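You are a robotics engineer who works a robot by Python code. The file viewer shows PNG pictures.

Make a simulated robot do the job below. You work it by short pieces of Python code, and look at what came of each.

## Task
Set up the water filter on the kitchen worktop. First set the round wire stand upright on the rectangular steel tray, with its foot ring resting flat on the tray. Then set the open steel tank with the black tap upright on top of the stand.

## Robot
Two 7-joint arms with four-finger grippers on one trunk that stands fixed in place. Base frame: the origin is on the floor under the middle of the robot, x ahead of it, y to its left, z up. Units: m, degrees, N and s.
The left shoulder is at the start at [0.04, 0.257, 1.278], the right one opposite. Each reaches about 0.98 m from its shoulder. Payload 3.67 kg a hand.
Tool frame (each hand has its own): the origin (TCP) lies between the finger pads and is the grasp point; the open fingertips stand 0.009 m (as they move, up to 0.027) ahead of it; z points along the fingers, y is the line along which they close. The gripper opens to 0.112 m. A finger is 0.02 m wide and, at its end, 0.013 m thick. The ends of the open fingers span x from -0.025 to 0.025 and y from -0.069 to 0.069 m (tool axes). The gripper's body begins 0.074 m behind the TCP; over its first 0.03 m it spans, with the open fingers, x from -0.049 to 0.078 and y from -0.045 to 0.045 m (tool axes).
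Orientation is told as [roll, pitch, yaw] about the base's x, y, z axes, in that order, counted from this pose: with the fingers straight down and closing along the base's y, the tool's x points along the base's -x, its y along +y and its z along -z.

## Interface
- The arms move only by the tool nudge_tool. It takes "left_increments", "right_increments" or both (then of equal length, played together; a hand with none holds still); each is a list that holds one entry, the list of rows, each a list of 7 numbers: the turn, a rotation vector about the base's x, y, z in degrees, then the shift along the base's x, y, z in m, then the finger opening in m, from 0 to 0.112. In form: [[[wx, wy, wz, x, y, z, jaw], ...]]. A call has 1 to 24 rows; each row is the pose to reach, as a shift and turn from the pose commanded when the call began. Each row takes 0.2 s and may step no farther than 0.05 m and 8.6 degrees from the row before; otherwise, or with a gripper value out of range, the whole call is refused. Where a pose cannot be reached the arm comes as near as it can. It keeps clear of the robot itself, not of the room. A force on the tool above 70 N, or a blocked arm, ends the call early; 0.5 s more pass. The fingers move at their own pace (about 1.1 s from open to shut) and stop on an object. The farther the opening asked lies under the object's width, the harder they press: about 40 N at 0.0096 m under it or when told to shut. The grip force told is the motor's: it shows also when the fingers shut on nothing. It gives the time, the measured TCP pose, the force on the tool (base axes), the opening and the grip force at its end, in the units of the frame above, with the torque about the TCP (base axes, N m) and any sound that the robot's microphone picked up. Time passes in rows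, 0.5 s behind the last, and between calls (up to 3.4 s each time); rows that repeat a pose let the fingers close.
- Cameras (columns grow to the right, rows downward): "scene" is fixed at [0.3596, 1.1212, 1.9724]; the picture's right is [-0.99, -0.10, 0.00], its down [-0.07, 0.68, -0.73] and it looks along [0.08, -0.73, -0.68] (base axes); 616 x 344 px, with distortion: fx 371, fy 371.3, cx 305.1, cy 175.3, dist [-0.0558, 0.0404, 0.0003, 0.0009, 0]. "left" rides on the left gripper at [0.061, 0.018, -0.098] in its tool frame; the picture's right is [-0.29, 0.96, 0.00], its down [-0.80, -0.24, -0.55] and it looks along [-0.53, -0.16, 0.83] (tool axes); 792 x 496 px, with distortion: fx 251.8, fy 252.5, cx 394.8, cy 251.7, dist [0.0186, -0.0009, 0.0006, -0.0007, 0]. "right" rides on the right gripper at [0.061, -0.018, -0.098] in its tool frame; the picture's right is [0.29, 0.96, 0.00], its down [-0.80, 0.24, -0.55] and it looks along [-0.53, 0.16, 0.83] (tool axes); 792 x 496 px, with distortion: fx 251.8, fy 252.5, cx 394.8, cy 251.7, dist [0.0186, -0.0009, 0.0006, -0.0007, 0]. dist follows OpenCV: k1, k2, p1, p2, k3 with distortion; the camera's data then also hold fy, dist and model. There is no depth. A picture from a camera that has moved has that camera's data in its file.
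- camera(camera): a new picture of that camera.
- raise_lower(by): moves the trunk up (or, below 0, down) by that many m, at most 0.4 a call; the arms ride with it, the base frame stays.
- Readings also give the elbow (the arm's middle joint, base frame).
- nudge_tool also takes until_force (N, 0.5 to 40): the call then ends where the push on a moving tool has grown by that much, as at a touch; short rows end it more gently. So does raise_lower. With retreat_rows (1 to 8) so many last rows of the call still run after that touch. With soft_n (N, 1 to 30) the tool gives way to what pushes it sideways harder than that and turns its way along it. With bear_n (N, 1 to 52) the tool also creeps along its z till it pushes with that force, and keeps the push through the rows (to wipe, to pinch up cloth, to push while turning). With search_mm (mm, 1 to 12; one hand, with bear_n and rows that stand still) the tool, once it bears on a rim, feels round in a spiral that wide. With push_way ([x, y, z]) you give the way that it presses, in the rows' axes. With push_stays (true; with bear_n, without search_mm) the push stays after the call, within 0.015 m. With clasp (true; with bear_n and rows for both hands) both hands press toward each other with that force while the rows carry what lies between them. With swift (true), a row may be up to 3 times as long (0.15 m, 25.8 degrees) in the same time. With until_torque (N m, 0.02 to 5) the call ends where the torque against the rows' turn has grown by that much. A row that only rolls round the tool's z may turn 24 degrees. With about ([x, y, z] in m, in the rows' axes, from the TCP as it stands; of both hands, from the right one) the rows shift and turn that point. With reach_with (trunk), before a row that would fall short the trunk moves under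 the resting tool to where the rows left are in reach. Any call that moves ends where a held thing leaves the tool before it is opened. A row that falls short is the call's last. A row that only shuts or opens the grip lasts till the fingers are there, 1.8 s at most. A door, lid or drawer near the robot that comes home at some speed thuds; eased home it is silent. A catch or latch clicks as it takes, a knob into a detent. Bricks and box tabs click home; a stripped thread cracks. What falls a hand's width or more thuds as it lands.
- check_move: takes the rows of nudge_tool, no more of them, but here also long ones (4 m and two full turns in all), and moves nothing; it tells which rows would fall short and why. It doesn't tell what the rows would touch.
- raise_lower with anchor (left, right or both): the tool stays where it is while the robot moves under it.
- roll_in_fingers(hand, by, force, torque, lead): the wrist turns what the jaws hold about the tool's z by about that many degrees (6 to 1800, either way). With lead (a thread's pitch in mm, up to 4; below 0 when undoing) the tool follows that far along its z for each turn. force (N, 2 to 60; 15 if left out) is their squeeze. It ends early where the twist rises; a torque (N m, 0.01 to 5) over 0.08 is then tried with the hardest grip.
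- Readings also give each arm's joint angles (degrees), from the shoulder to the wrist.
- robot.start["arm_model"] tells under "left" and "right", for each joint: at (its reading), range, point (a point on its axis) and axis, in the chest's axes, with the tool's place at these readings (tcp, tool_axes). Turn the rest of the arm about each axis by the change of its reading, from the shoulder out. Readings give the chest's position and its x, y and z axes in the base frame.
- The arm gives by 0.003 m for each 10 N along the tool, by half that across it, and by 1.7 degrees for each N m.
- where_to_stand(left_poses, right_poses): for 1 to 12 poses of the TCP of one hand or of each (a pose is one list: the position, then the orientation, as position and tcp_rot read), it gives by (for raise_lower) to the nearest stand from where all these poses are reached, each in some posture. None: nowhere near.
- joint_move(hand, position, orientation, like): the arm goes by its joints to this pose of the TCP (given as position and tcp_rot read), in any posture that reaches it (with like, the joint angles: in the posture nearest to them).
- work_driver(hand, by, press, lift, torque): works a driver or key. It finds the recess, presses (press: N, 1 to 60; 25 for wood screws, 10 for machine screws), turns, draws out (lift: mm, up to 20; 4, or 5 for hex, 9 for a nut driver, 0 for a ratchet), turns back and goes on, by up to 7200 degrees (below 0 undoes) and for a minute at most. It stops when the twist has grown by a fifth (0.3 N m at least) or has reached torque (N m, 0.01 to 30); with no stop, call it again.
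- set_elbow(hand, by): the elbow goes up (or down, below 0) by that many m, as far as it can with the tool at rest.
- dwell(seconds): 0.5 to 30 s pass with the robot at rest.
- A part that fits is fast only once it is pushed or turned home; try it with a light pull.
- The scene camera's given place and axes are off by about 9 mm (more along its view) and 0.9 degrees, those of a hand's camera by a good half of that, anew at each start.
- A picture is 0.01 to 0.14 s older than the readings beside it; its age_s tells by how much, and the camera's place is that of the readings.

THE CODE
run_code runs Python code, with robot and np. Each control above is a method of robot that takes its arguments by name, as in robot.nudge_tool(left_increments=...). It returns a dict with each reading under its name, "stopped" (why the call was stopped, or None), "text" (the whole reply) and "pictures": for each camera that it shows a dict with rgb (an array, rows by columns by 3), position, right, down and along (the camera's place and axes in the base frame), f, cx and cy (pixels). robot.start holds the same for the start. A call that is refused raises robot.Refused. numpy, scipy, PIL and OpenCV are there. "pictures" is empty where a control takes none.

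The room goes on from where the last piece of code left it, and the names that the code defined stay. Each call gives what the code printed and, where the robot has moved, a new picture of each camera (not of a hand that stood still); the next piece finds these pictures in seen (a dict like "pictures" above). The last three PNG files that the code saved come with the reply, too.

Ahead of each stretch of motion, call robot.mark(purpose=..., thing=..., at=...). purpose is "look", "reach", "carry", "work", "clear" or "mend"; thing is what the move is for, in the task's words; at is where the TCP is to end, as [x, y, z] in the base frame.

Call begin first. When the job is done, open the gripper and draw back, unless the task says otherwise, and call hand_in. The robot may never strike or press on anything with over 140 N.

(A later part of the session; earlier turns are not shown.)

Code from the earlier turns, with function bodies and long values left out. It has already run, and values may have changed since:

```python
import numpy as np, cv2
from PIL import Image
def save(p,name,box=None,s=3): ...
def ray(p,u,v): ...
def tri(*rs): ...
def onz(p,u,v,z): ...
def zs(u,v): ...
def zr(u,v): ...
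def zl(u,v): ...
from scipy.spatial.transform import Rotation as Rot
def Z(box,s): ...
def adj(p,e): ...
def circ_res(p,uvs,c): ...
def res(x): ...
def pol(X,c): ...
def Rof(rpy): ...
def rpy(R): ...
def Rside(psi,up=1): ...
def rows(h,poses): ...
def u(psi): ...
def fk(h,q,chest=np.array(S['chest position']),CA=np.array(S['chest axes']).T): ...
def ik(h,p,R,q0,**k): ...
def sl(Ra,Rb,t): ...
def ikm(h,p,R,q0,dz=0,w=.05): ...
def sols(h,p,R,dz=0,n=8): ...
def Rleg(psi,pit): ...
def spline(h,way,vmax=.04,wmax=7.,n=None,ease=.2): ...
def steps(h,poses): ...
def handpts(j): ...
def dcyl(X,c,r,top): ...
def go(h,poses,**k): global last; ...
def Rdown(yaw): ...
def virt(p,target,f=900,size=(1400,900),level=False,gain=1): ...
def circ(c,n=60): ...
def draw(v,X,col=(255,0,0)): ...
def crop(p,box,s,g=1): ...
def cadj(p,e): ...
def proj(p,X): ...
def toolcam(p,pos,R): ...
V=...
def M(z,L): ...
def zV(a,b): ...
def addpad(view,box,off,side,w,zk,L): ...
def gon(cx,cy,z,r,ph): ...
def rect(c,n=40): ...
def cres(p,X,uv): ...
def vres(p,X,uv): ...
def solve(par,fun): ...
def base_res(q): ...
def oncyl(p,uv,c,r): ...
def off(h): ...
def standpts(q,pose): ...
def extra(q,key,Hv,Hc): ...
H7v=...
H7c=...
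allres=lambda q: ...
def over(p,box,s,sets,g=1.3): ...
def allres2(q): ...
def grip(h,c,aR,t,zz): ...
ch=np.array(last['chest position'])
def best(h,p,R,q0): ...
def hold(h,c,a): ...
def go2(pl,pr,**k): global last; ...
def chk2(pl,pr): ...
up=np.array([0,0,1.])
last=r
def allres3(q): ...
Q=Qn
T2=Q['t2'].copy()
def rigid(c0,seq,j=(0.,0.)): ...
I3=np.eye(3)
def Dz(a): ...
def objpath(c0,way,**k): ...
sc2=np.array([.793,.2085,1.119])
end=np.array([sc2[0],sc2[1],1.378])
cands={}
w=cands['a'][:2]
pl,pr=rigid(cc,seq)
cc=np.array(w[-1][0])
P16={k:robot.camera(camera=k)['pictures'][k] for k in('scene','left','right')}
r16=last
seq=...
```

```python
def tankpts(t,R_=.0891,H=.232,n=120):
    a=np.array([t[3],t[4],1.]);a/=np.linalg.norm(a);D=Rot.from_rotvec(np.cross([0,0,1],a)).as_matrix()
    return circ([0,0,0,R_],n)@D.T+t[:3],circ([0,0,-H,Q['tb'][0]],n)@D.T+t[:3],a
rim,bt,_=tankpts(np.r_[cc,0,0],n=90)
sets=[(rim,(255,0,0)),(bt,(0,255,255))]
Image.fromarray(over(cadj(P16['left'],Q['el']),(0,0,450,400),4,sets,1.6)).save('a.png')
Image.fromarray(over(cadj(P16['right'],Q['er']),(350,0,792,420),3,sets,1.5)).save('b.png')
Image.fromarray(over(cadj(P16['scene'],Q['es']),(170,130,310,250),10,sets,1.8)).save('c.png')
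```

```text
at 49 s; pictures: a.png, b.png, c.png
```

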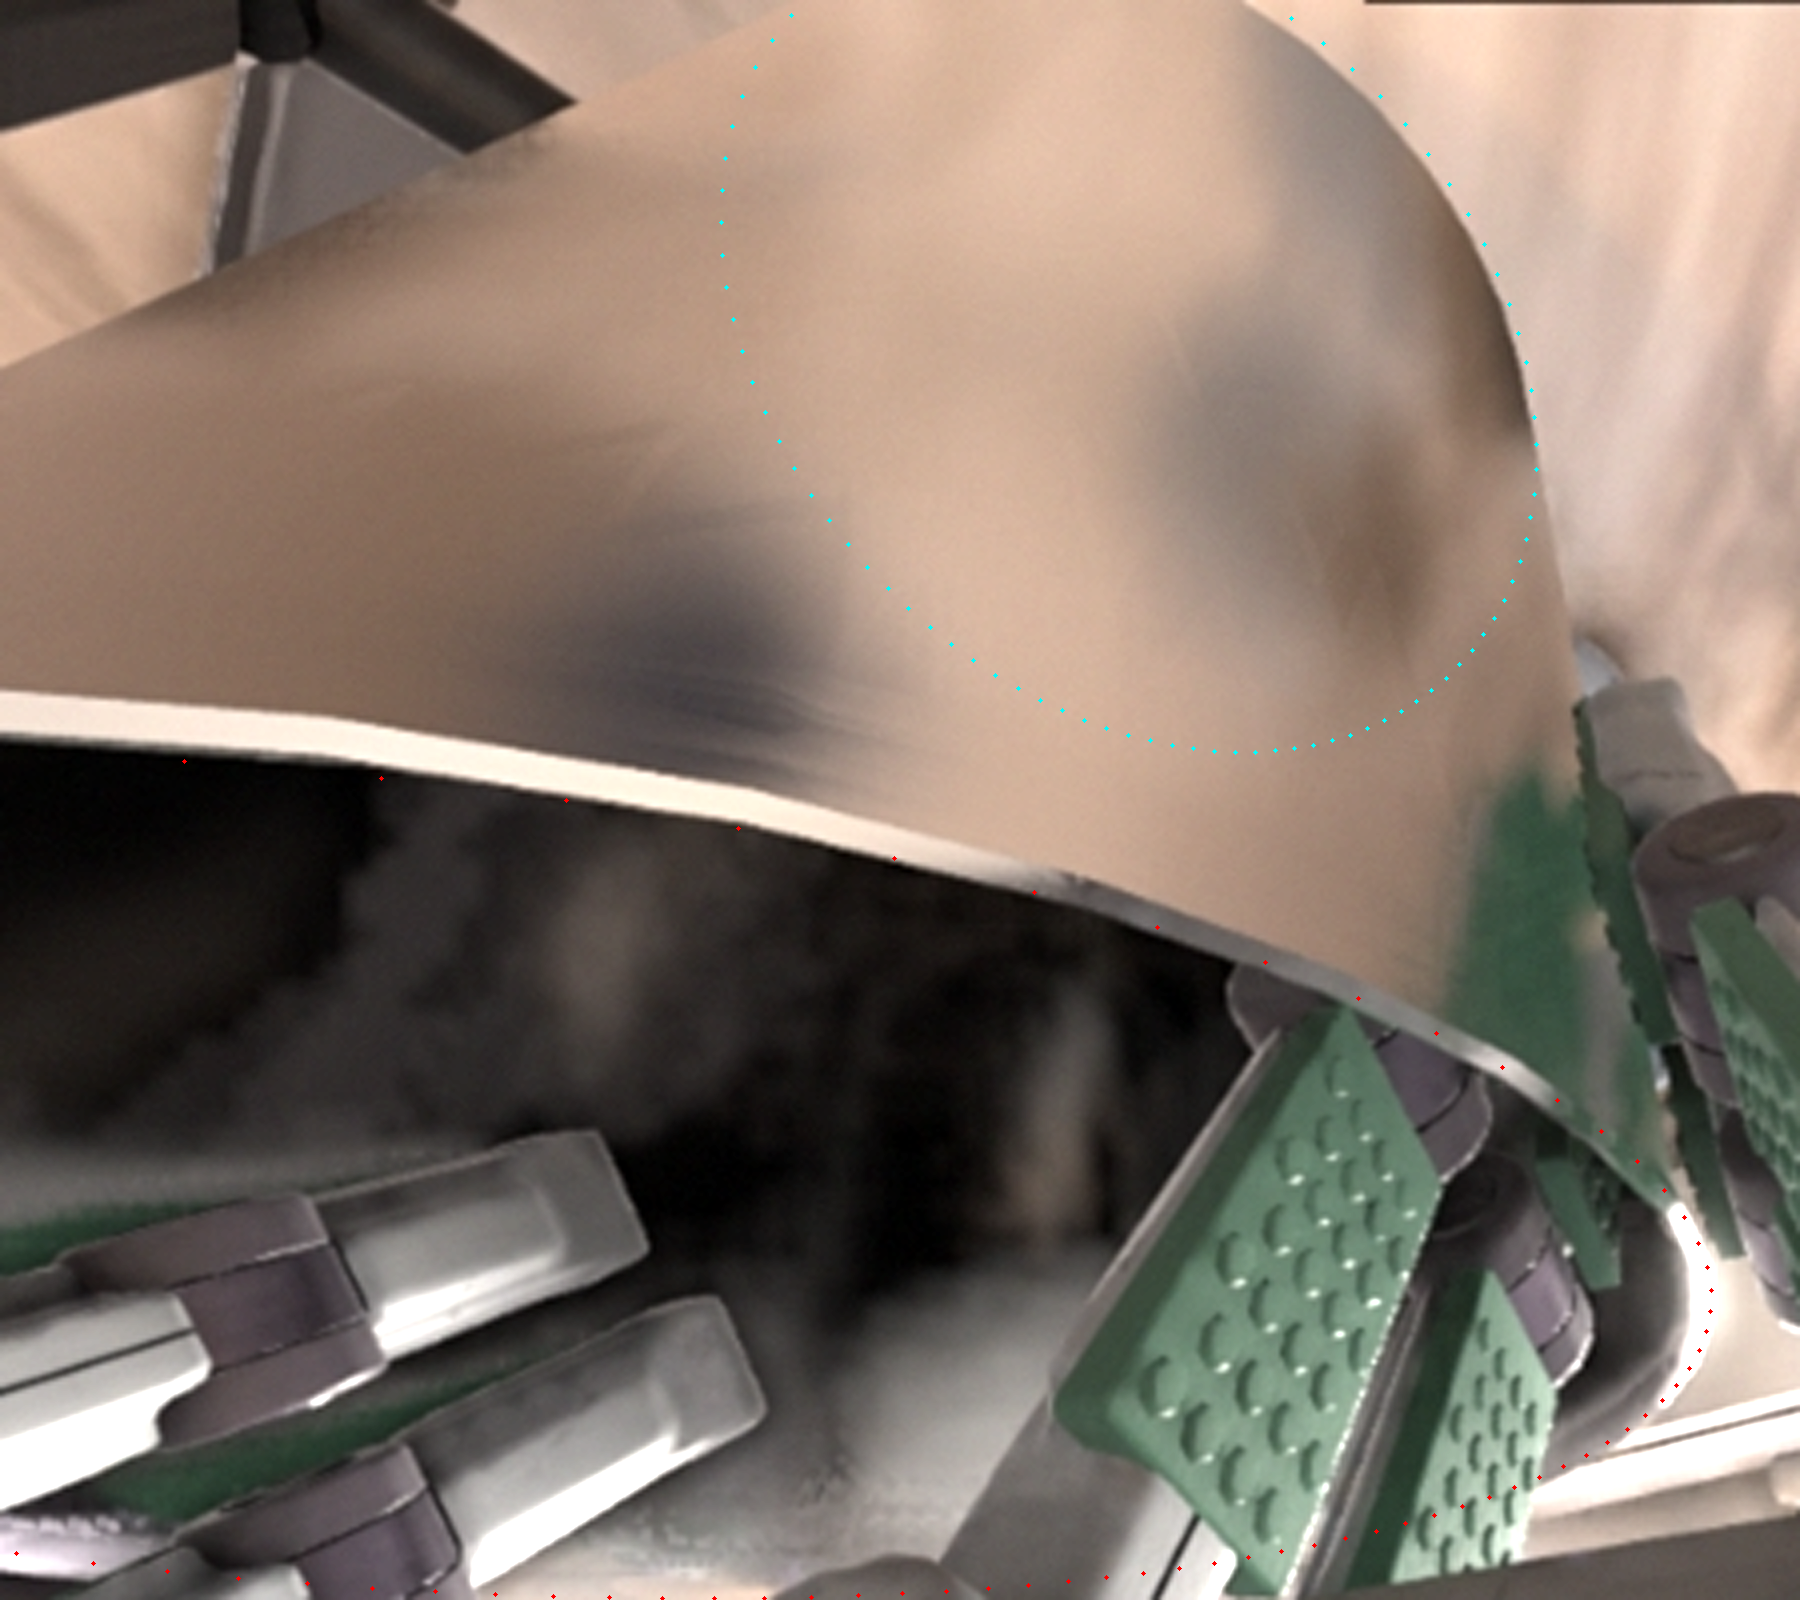

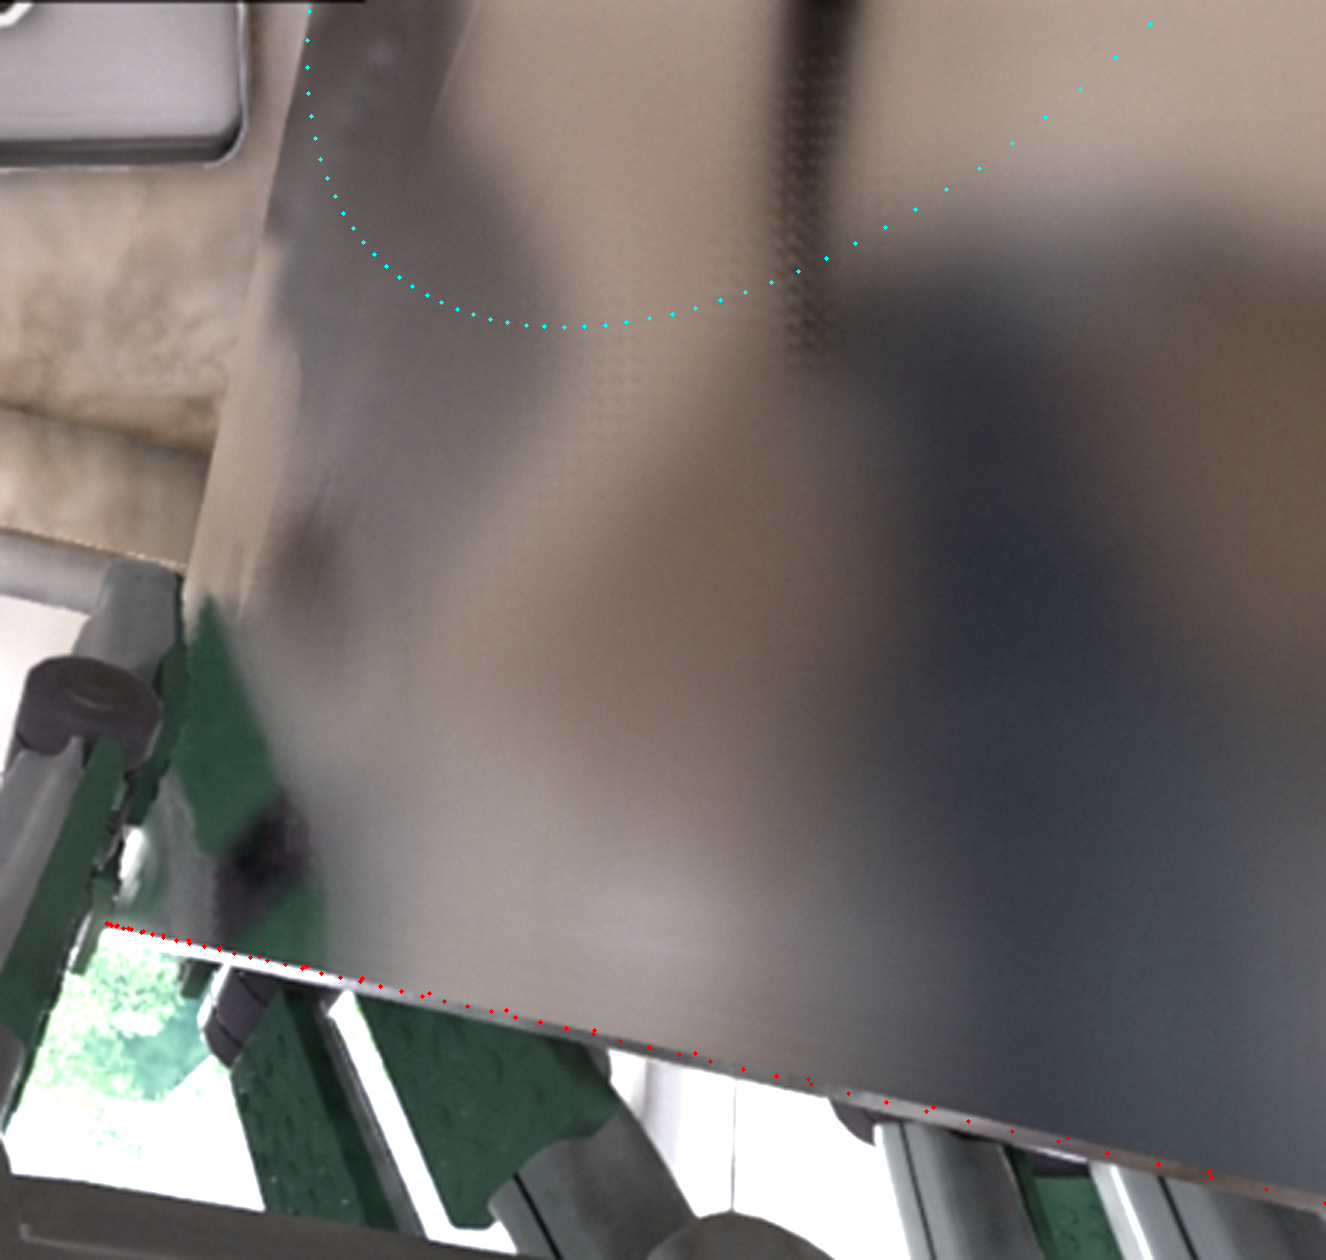

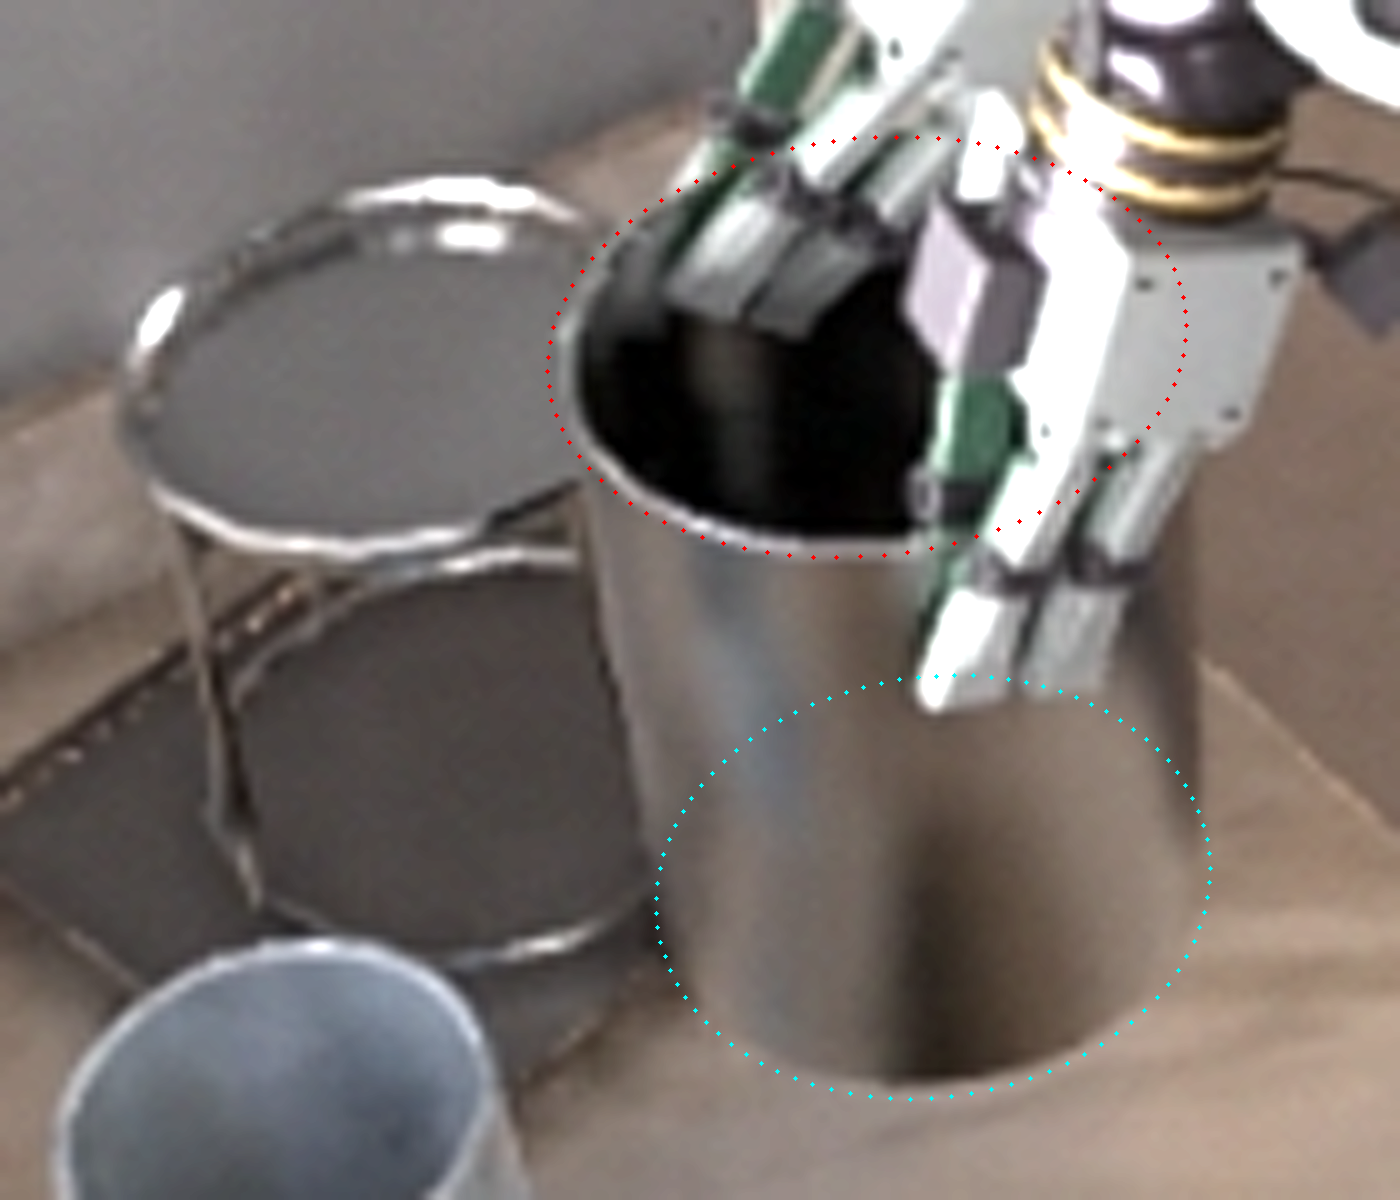

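```python
V['l16']=(P16['left'],'el');V['r16']=(P16['right'],'er')
zl_,zr_,zs_=Z((0,0),4),Z((350,0),3),Z((170,130),10)
K16={'rim':[('l16',M(zl_,[(0,712),(320,737),(750,808),(1100,895),(1340,985),(1520,1070),(1680,1215),(1710,1295),(1670,1395),(60,1555)])),('r16',M(zr_,[(150,940),(600,1045),(1000,1133),(1300,1198)])),('s',M(zs_,[(567,380),(620,475),(700,525),(850,547),(575,320)]))],
 'bot':[('l16',M(zl_,[(1245,0),(1320,50),(1380,108),(1465,225),(1503,305),(1525,390)])),('s',M(zs_,[(900,1083),(1000,1073),(1100,1030)]))],
 'sil':[('l16',M(zl_,[(0,370),(200,278),(468,154),(578,102),(750,22),(1550,520),(1575,670)])),('r16',M(zr_,[(305,30),(268,215),(210,455),(187,570)])),('s',M(zs_,[(605,640),(635,770),(1200,600),(1201,750)]))]}
def tankres(q,t,K,sh):
    a=np.array([t[3],t[4],1.]);a/=np.linalg.norm(a);D=Rot.from_rotvec(np.cross([0,0,1],a)).as_matrix();r=[]
    rim=circ([0,0,0,sh[0]],120)@D.T+t[:3];bt=circ([0,0,-.229,sh[1]],120)@D.T+t[:3]
    for n,X in(('rim',rim),('bot',bt)):
        for k,w in K[n]:r.append(cres(cadj(V[k][0],q[V[k][1]]),X,w)/(.6 if k=='s' else 2 if n=='rim' else .8))
    for k,w in K['sil']:
        p=cadj(V[k][0],q[V[k][1]]);o=[]
        for x_ in w:
            O,d=ray(p,*x_);nn=np.cross(d,a);nn/=np.linalg.norm(nn);o.append((abs(nn@(t[:3]-O))-sh[1])/(.002 if k=='s' else .0007))
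        r.append(np.array(o))
    return r
H7v['top'].append(('r16',M(Z((60,0),4),[(208,135),(868,512),(975,512),(1045,472),(1080,372),(1052,210)])))
H7c['top'].append(('r16',M(Z((60,0),4),[(110,35),(320,222),(455,325),(580,402),(760,486),(965,60)])))
Q['k16']=np.r_[cc,0,0];Q['sh']=np.array([.0885,.0892])
allres4=lambda q:allres3(q)+tankres(q,q['k16'],K16,q['sh'])
Q=solve(Q,allres4)
print([a.round(1) for a in tankres(Q,Q['k16'],K16,Q['sh'])]);print([round(float(np.sqrt((a**2).mean())),1) for a in extra(Q,'h7',H7v,H7c)]);print(cc)
```

```text
cost 333.9 654
es [-0.0035  0.0074 -0.0157 -0.0005  0.0004 -0.0003] +- [0.003  0.0029 0.002  0.0026 0.0026 0.002 ]
er [-0.0051 -0.0059 -0.0022  0.0071 -0.0076  0.0011] +- [0.0002 0.0004 0.0003 0.0009 0.0006 0.0007]
el [-0.0007  0.0002  0.0027  0.0005 -0.0033  0.006 ] +- [0.0002 0.0003 0.0003 0.0009 0.0009 0.001 ]
stand [0.2666 0.6358 1.115  0.0955 0.9152 0.1064 0.0309] +- [0.0004 0.0004 0.0003 0.0002 0.0005 0.0002 0.0024]
tank [0.5149 0.444  1.1441 0.0891] +- [0.0002 0.0002 0.0004 0.0002]
cup [0.7412 0.517  1.1035 0.0616] +- [0.0007 0.0005 0.0008 0.0004]
tray [0.7937 0.2081 0.925  1.0237 0.3244 0.2688] +- [0.001  0.0007 0.0012 0.0041 0.0016 0.001 ]
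pad [0.0253 0.0055 0.0096 0.0242 0.0462 0.0019] +- [0.0002 0.0002 0.0005 0.0006 0.0003 0.0002]
h5 [ 0.7943  0.204   1.2699 -0.0014 -0.0255  0.1509] +- [0.001  0.0007 0.0003 0.0031 0.004  0.0058]
h7 [0.794  0.2077 1.1202 0.0003 0.0041 0.1489] +- [0.0006 0.0004 0.0005 0.0023 0.0026 0.0032]
tb [0.0892] +- [0.0004]
t2 [0.4967 0.4425 1.1441] +- [0.0002 0.0002 0.0004]
k16 [ 0.5748  0.3709  1.2947 -0.0077 -0.0062] +- [0.0005 0.0005 0.0005 0.0029 0.0029]
sh [0.0889 0.0881] +- [0.0006 0.0003]
[array([-0.2,  0.1, -0.2,  0. , -0.3,  0.5,  0.5,  0.9,  0.6, -1. ]), array([ 0.2,  0.6,  0.3, -0.2]), array([-1. , -0.3,  0.2, -0.4, -1.6]), array([ 0. ,  0.6,  0.2, -0.1,  0.1, -0.2]), array([-0.5, -0.5, -0.5]), array([-0.1, -0.1, -0.1, -0. , -0.2, -0.1, -0.8]), array([ 0.2, -0.7,  1.1,  0.6]), array([ 0.9, -0. , -0.1, -0.6])]
[1.4, 0.2, 0.5, 2.5, 1.6, 1.3, 0.8, 0.4, 2.0, 0.8, 0.4, 1.1, 1.4]
[0.5768 0.3726 1.2942]
at 49 s; pictures: none, as the robot has not moved
```

```python
def axis(t):a=np.array([t[3],t[4],1.]);return a/np.linalg.norm(a)
cb=Q['k16'][:3]-.229*axis(Q['k16']);print(cb)
da=-14;an=Dz(da)@axis(Q['k16']);Df=Rot.from_rotvec(np.cross(an,[-.014,0,1])).as_matrix()@Dz(da)
eb=np.array([.794,.208,1.136])
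way=[([.598,.356,1.118],sl(I3,Df,.15)),([.64,.325,1.148],sl(I3,Df,.3)),([.71,.272,1.149],sl(I3,Df,.62)),([.77,.226,1.143],sl(I3,Df,.92)),(eb,Df)]
seq=objpath(cb,way,n=19)
print(min(dcyl(circ([*c,.089]),sc2,.1,1.123) for c,D in seq))
chk2(*rigid(cb,seq+[(eb+[d,0,-.012],Df) for d in(0,.004,.008,.012)]))
if chk2(*rigid(cb,seq)):
    r=go2(*rigid(cb,seq));cb=eb.copy()
    P17={k:robot.camera(camera=k)['pictures'][k] for k in('scene','left','right')};r17=last;print(off('left'),off('right'))
```

```text
[0.5766 0.3723 1.0657]
0.013
left hand would fall short: row 22, 23 (row 22: joint 1, 2 at its end (1 is at the shoulder); short by 0.004 m and 0.0 degrees; another posture of the arm reaches the last pose; with reach_with the robot looks for a place from which the rows are in reach)
every row is in reach
time_s: 53.5
left_position: [0.7621, 0.2849, 1.3348]
left_tcp_rot: [0.9, -19.7, 20.4]
left_force: [-3.1, -4.3, -5.6]
left_ft_torque: [0.52, 0.24, -0.62]
left_width: 0.0088
left_gripper_force: 39.5
left_joint angles: [-65.0, 146.0, 72.5, 66.6, 93.8, -83.3, 51.2]
left_elbow: [0.3234, 0.428, 1.4991]
right_position: [0.8255, 0.1298, 1.3407]
right_tcp_rot: [-0.7, -45.2, 22.7]
right_force: [2.9, 4.8, -2.4]
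right_ft_torque: [-0.16, -0.15, -0.06]
right_width: 0.0139
right_gripper_force: 37.9
right_joint angles: [105.4, -3.2, -99.1, 45.2, -95.1, 53.7, -147.8]
right_elbow: [0.3775, -0.2044, 1.4649]
left joints allow a turn about the tool's z of: [220.0, -120.0]
right joints allow a turn about the tool's z of: [320.0, -20.0]
trunk travel left (down, up): [-0.499, 0.015]
chest position: [0.0101, 0.002, 1.3778]
chest axes: [[1.0, 0.0, -0.0074], [0.0, 1.0, -0.0016], [0.0074, 0.0016, 1.0]]
[ 0.0005 -0.0026 -0.0033] [ 0.0012  0.0008 -0.0008]
at 53 s; pictures: scene, right, left
```

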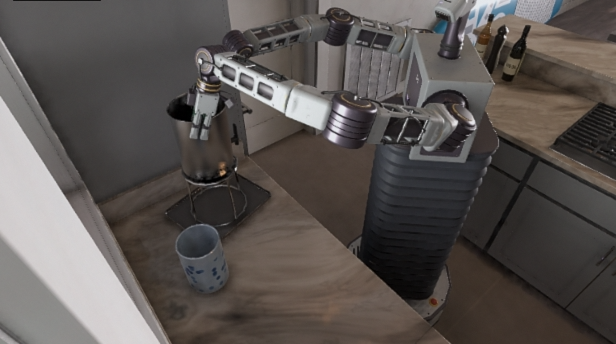

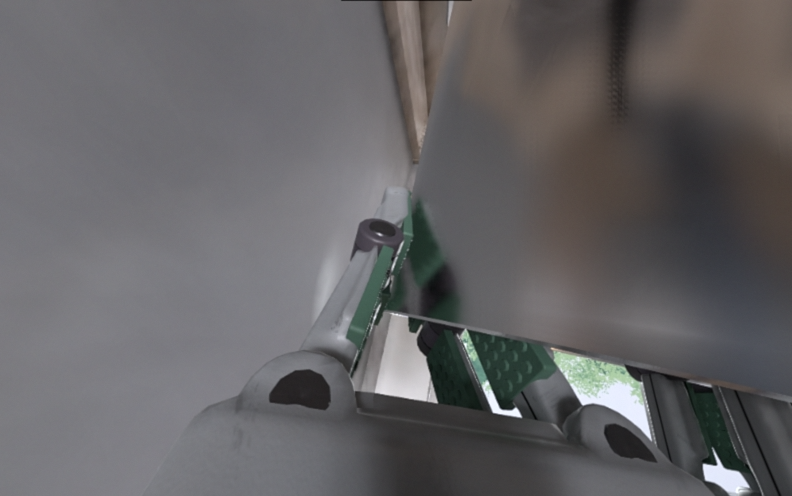

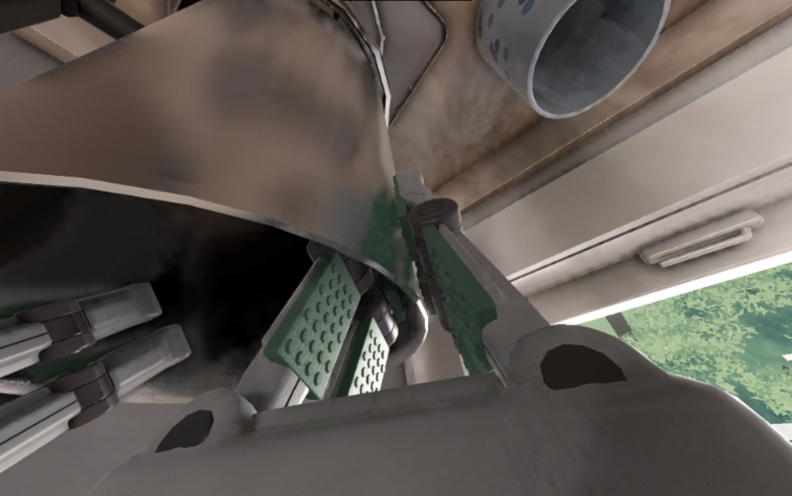

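```python
def carried(h,ra,rb,t):
    Ra_,Rb_=Rof(ra[h+'_tcp_rot']),Rof(rb[h+'_tcp_rot']);D=Rb_@Ra_.T;c=np.array(rb[h+'_position'])+D@(t[:3]-np.array(ra[h+'_position']));a=D@axis(t);return np.r_[c,a[:2]/a[2]]
for h in('left','right'):
    t=carried(h,r16,r17,Q['k16']);print(h,t,t[:3]-.229*axis(t))
def show(P,rr):
    for h,box,s,fn in(('left',(260,0,420,140),9,'a.png'),('right',(400,0,490,90),9,'b.png'),('scene',(160,130,260,210),14,'c.png')):
        t=carried('left' if h=='scene' else h,r16,rr,Q['k16']);D=Rot.from_rotvec(np.cross([0,0,1],axis(t))).as_matrix()
        sets=[(circ([0,0,-.229,.0881],72)@D.T+t[:3],(0,255,255)),(standpts(Q,Q['h7'])['top'],(255,0,0))]
        Image.fromarray(over(cadj(P[h],Q['e'+h[0]]),box,s,sets,1.7)).save(fn)
show(P17,r17)
```

```text
left [ 0.7924  0.2074  1.3647 -0.0101 -0.0063] [0.7947 0.2088 1.1357]
right [ 0.7923  0.2073  1.3646 -0.0133 -0.0074] [0.7953 0.209  1.1356]
at 53 s; pictures: a.png, b.png, c.png
```

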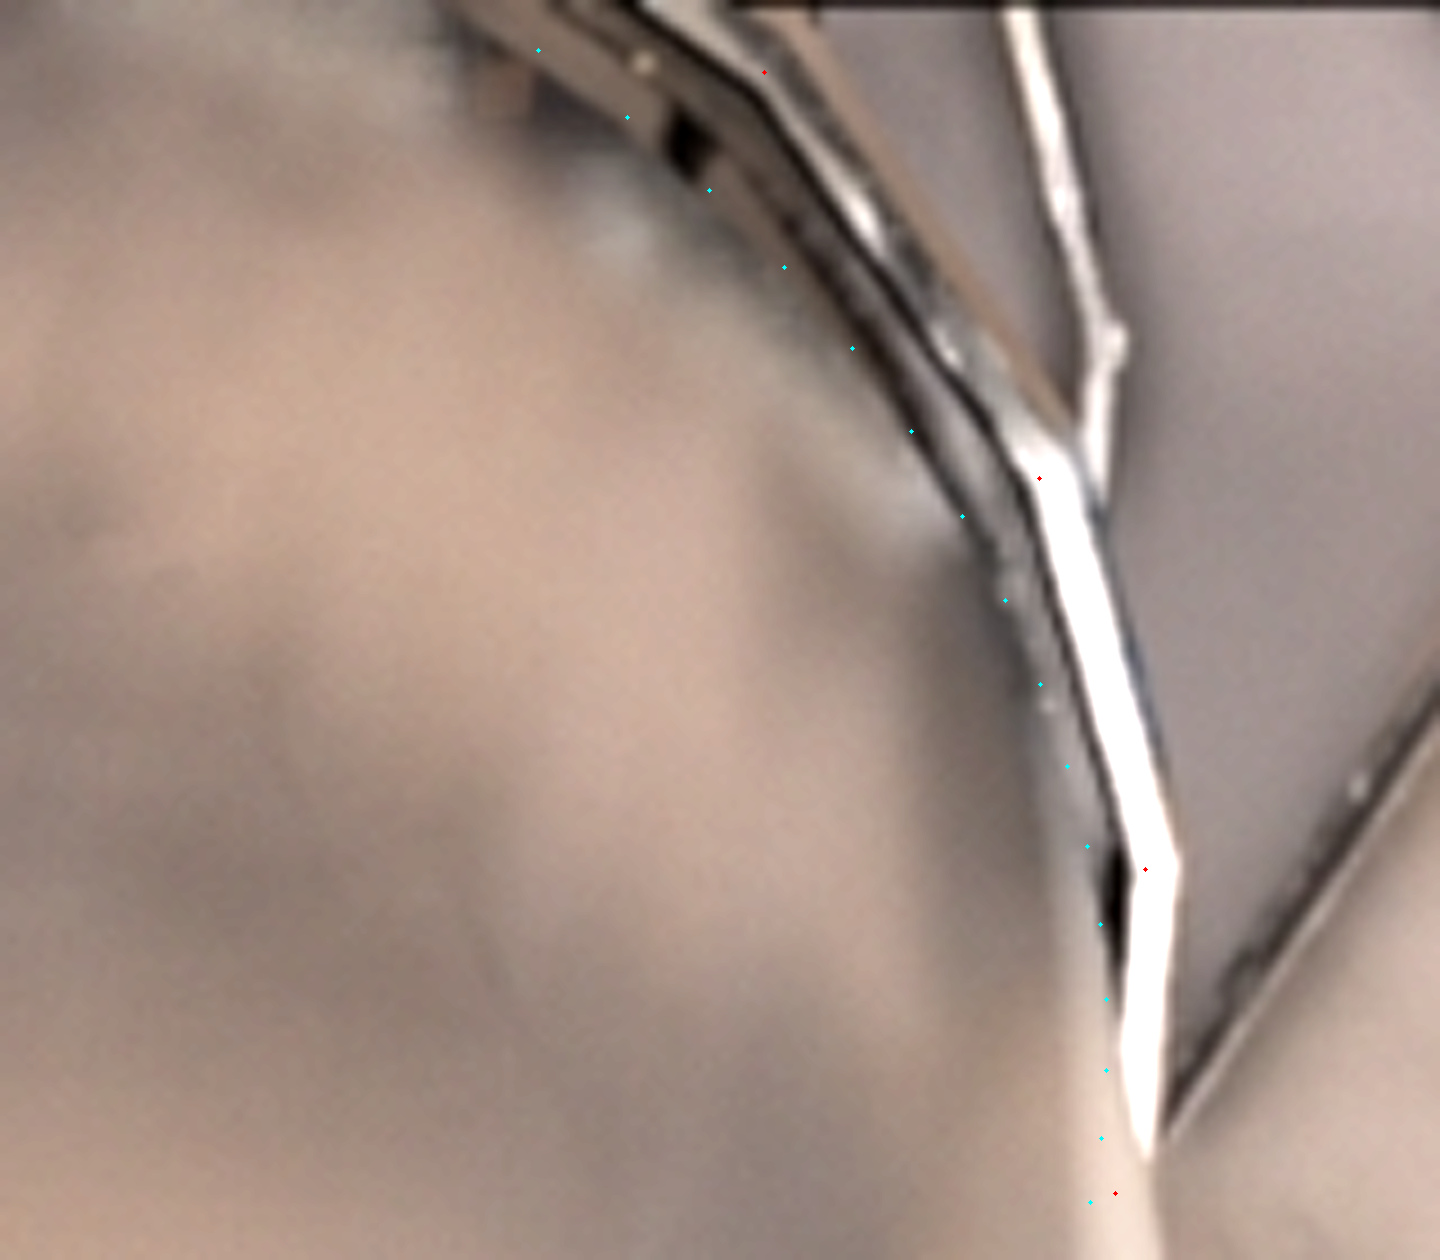

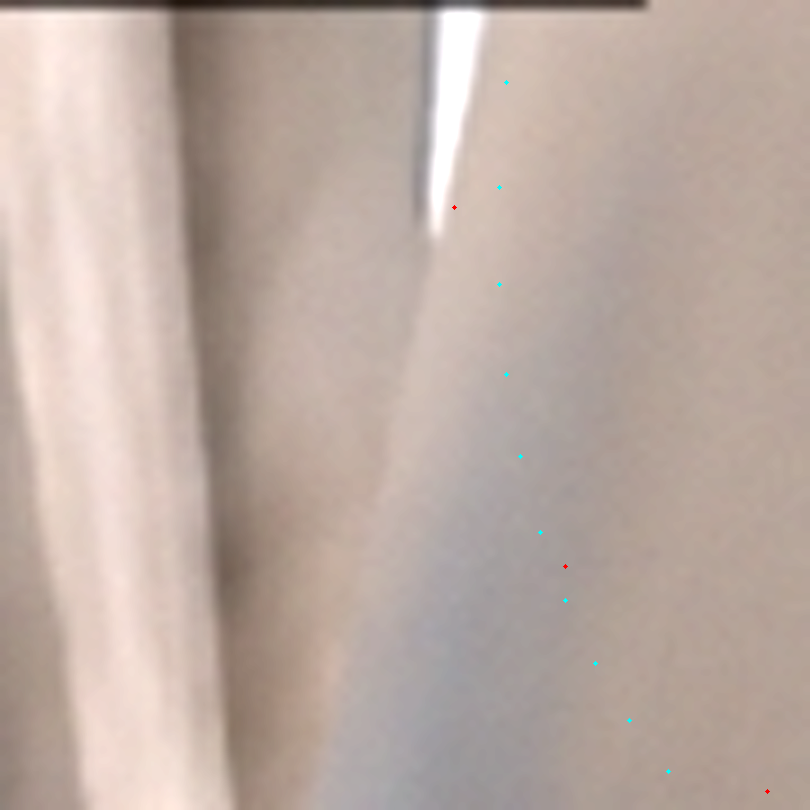

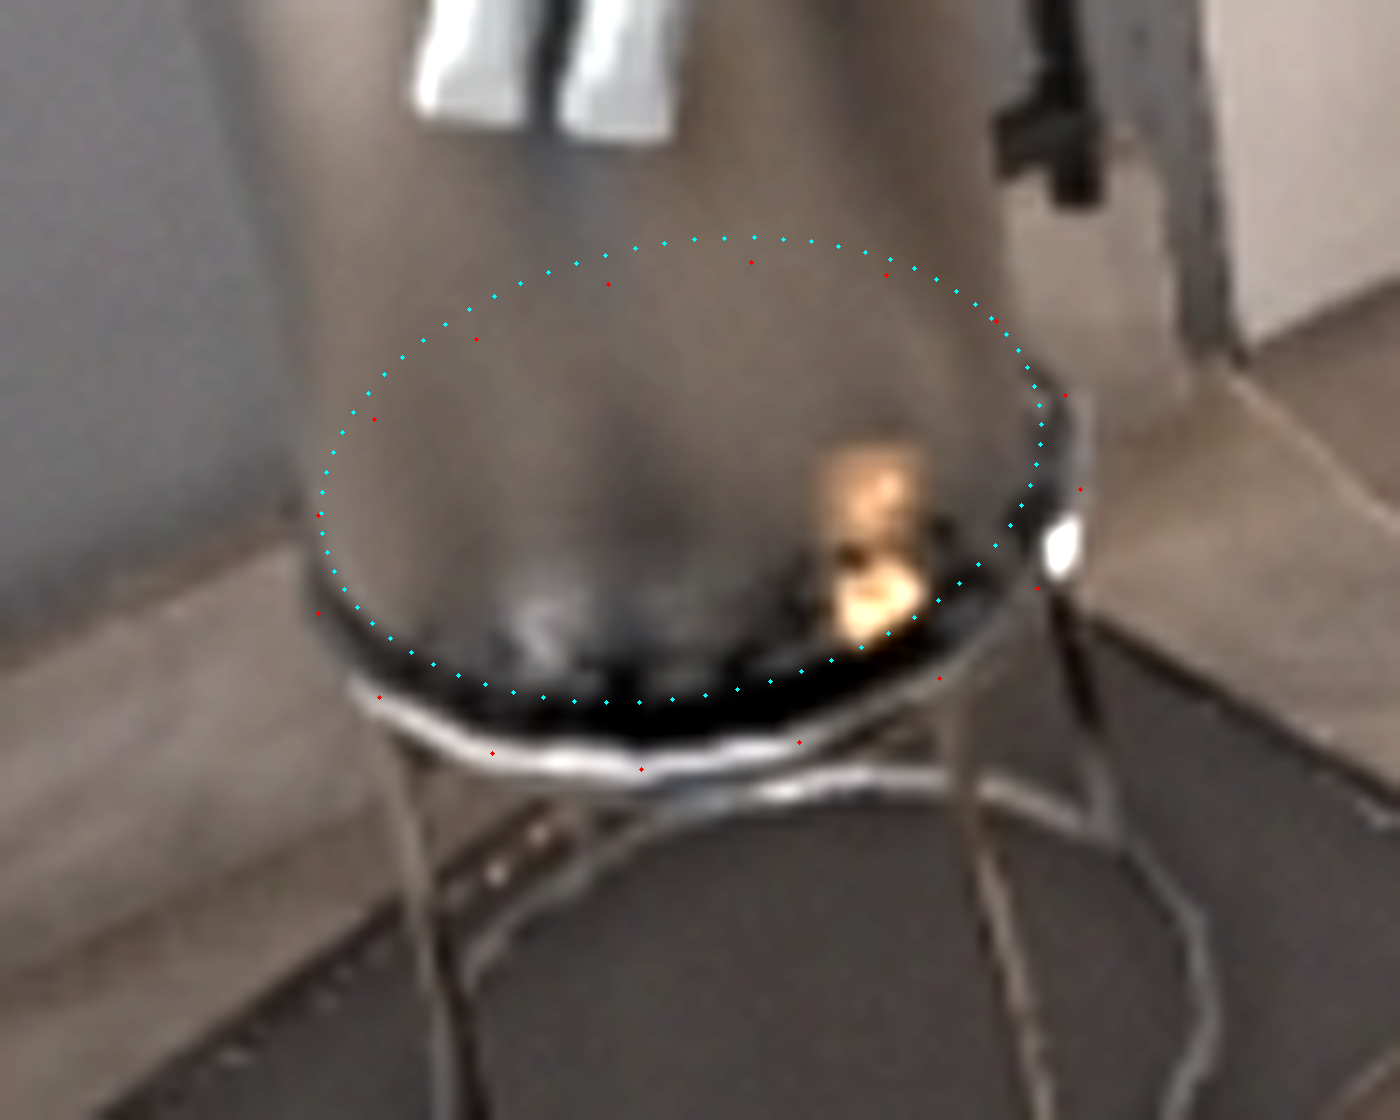

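```python
seq=[(cb+np.array([-.001,-.0005,0])*min(1,k/2)-[0,0,.003*k],I3) for k in range(1,13)]
r=go2(*rigid(cb,seq),until_force=5)
P18={k:robot.camera(camera=k)['pictures'][k] for k in('scene','left','right')};r18=last
for h in('left','right'):
    t=carried(h,r16,r18,Q['k16']);print(h,t,t[:3]-.229*axis(t))
show(P18,r18)
```

```text
time_s: 55.9
left_position: [0.7608, 0.2856, 1.3132]
left_tcp_rot: [1.2, -19.2, 19.9]
left_force: [0.1, -0.7, -1.2]
left_ft_torque: [-0.03, 0.42, -0.15]
left_width: 0.0088
left_gripper_force: 39.4
left_joint angles: [-64.6, 146.0, 68.7, 67.7, 95.8, -80.5, 51.4]
left_elbow: [0.3234, 0.4266, 1.5014]
right_position: [0.8232, 0.1288, 1.3197]
right_tcp_rot: [-0.7, -44.4, 22.5]
right_force: [1.7, 1.4, 0.8]
right_ft_torque: [0.02, 0.0, -0.06]
right_width: 0.0139
right_gripper_force: 37.6
right_joint angles: [104.1, -2.7, -100.1, 46.6, -96.1, 52.8, -146.2]
right_elbow: [0.379, -0.2094, 1.4599]
left joints allow a turn about the tool's z of: [220.0, -120.0]
right joints allow a turn about the tool's z of: [320.0, -20.0]
trunk travel left (down, up): [-0.499, 0.014]
chest position: [0.0098, 0.0014, 1.3783]
chest axes: [[1.0, 0.0, -0.0066], [0.0, 1.0, -0.0018], [0.0066, 0.0018, 1.0]]
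stopped in row 10 (right hand): the force on the tool changed by as much as was asked; the commanded pose now lies on the row's line, as far along as the tool got
left [ 0.7909  0.2078  1.3427 -0.0002 -0.0079] [0.7909 0.2096 1.1137]
right [ 0.7906  0.2066  1.3436 -0.0005 -0.002 ] [0.7907 0.207  1.1146]
at 56 s; pictures: scene, right, left, a.png, b.png, c.png
```

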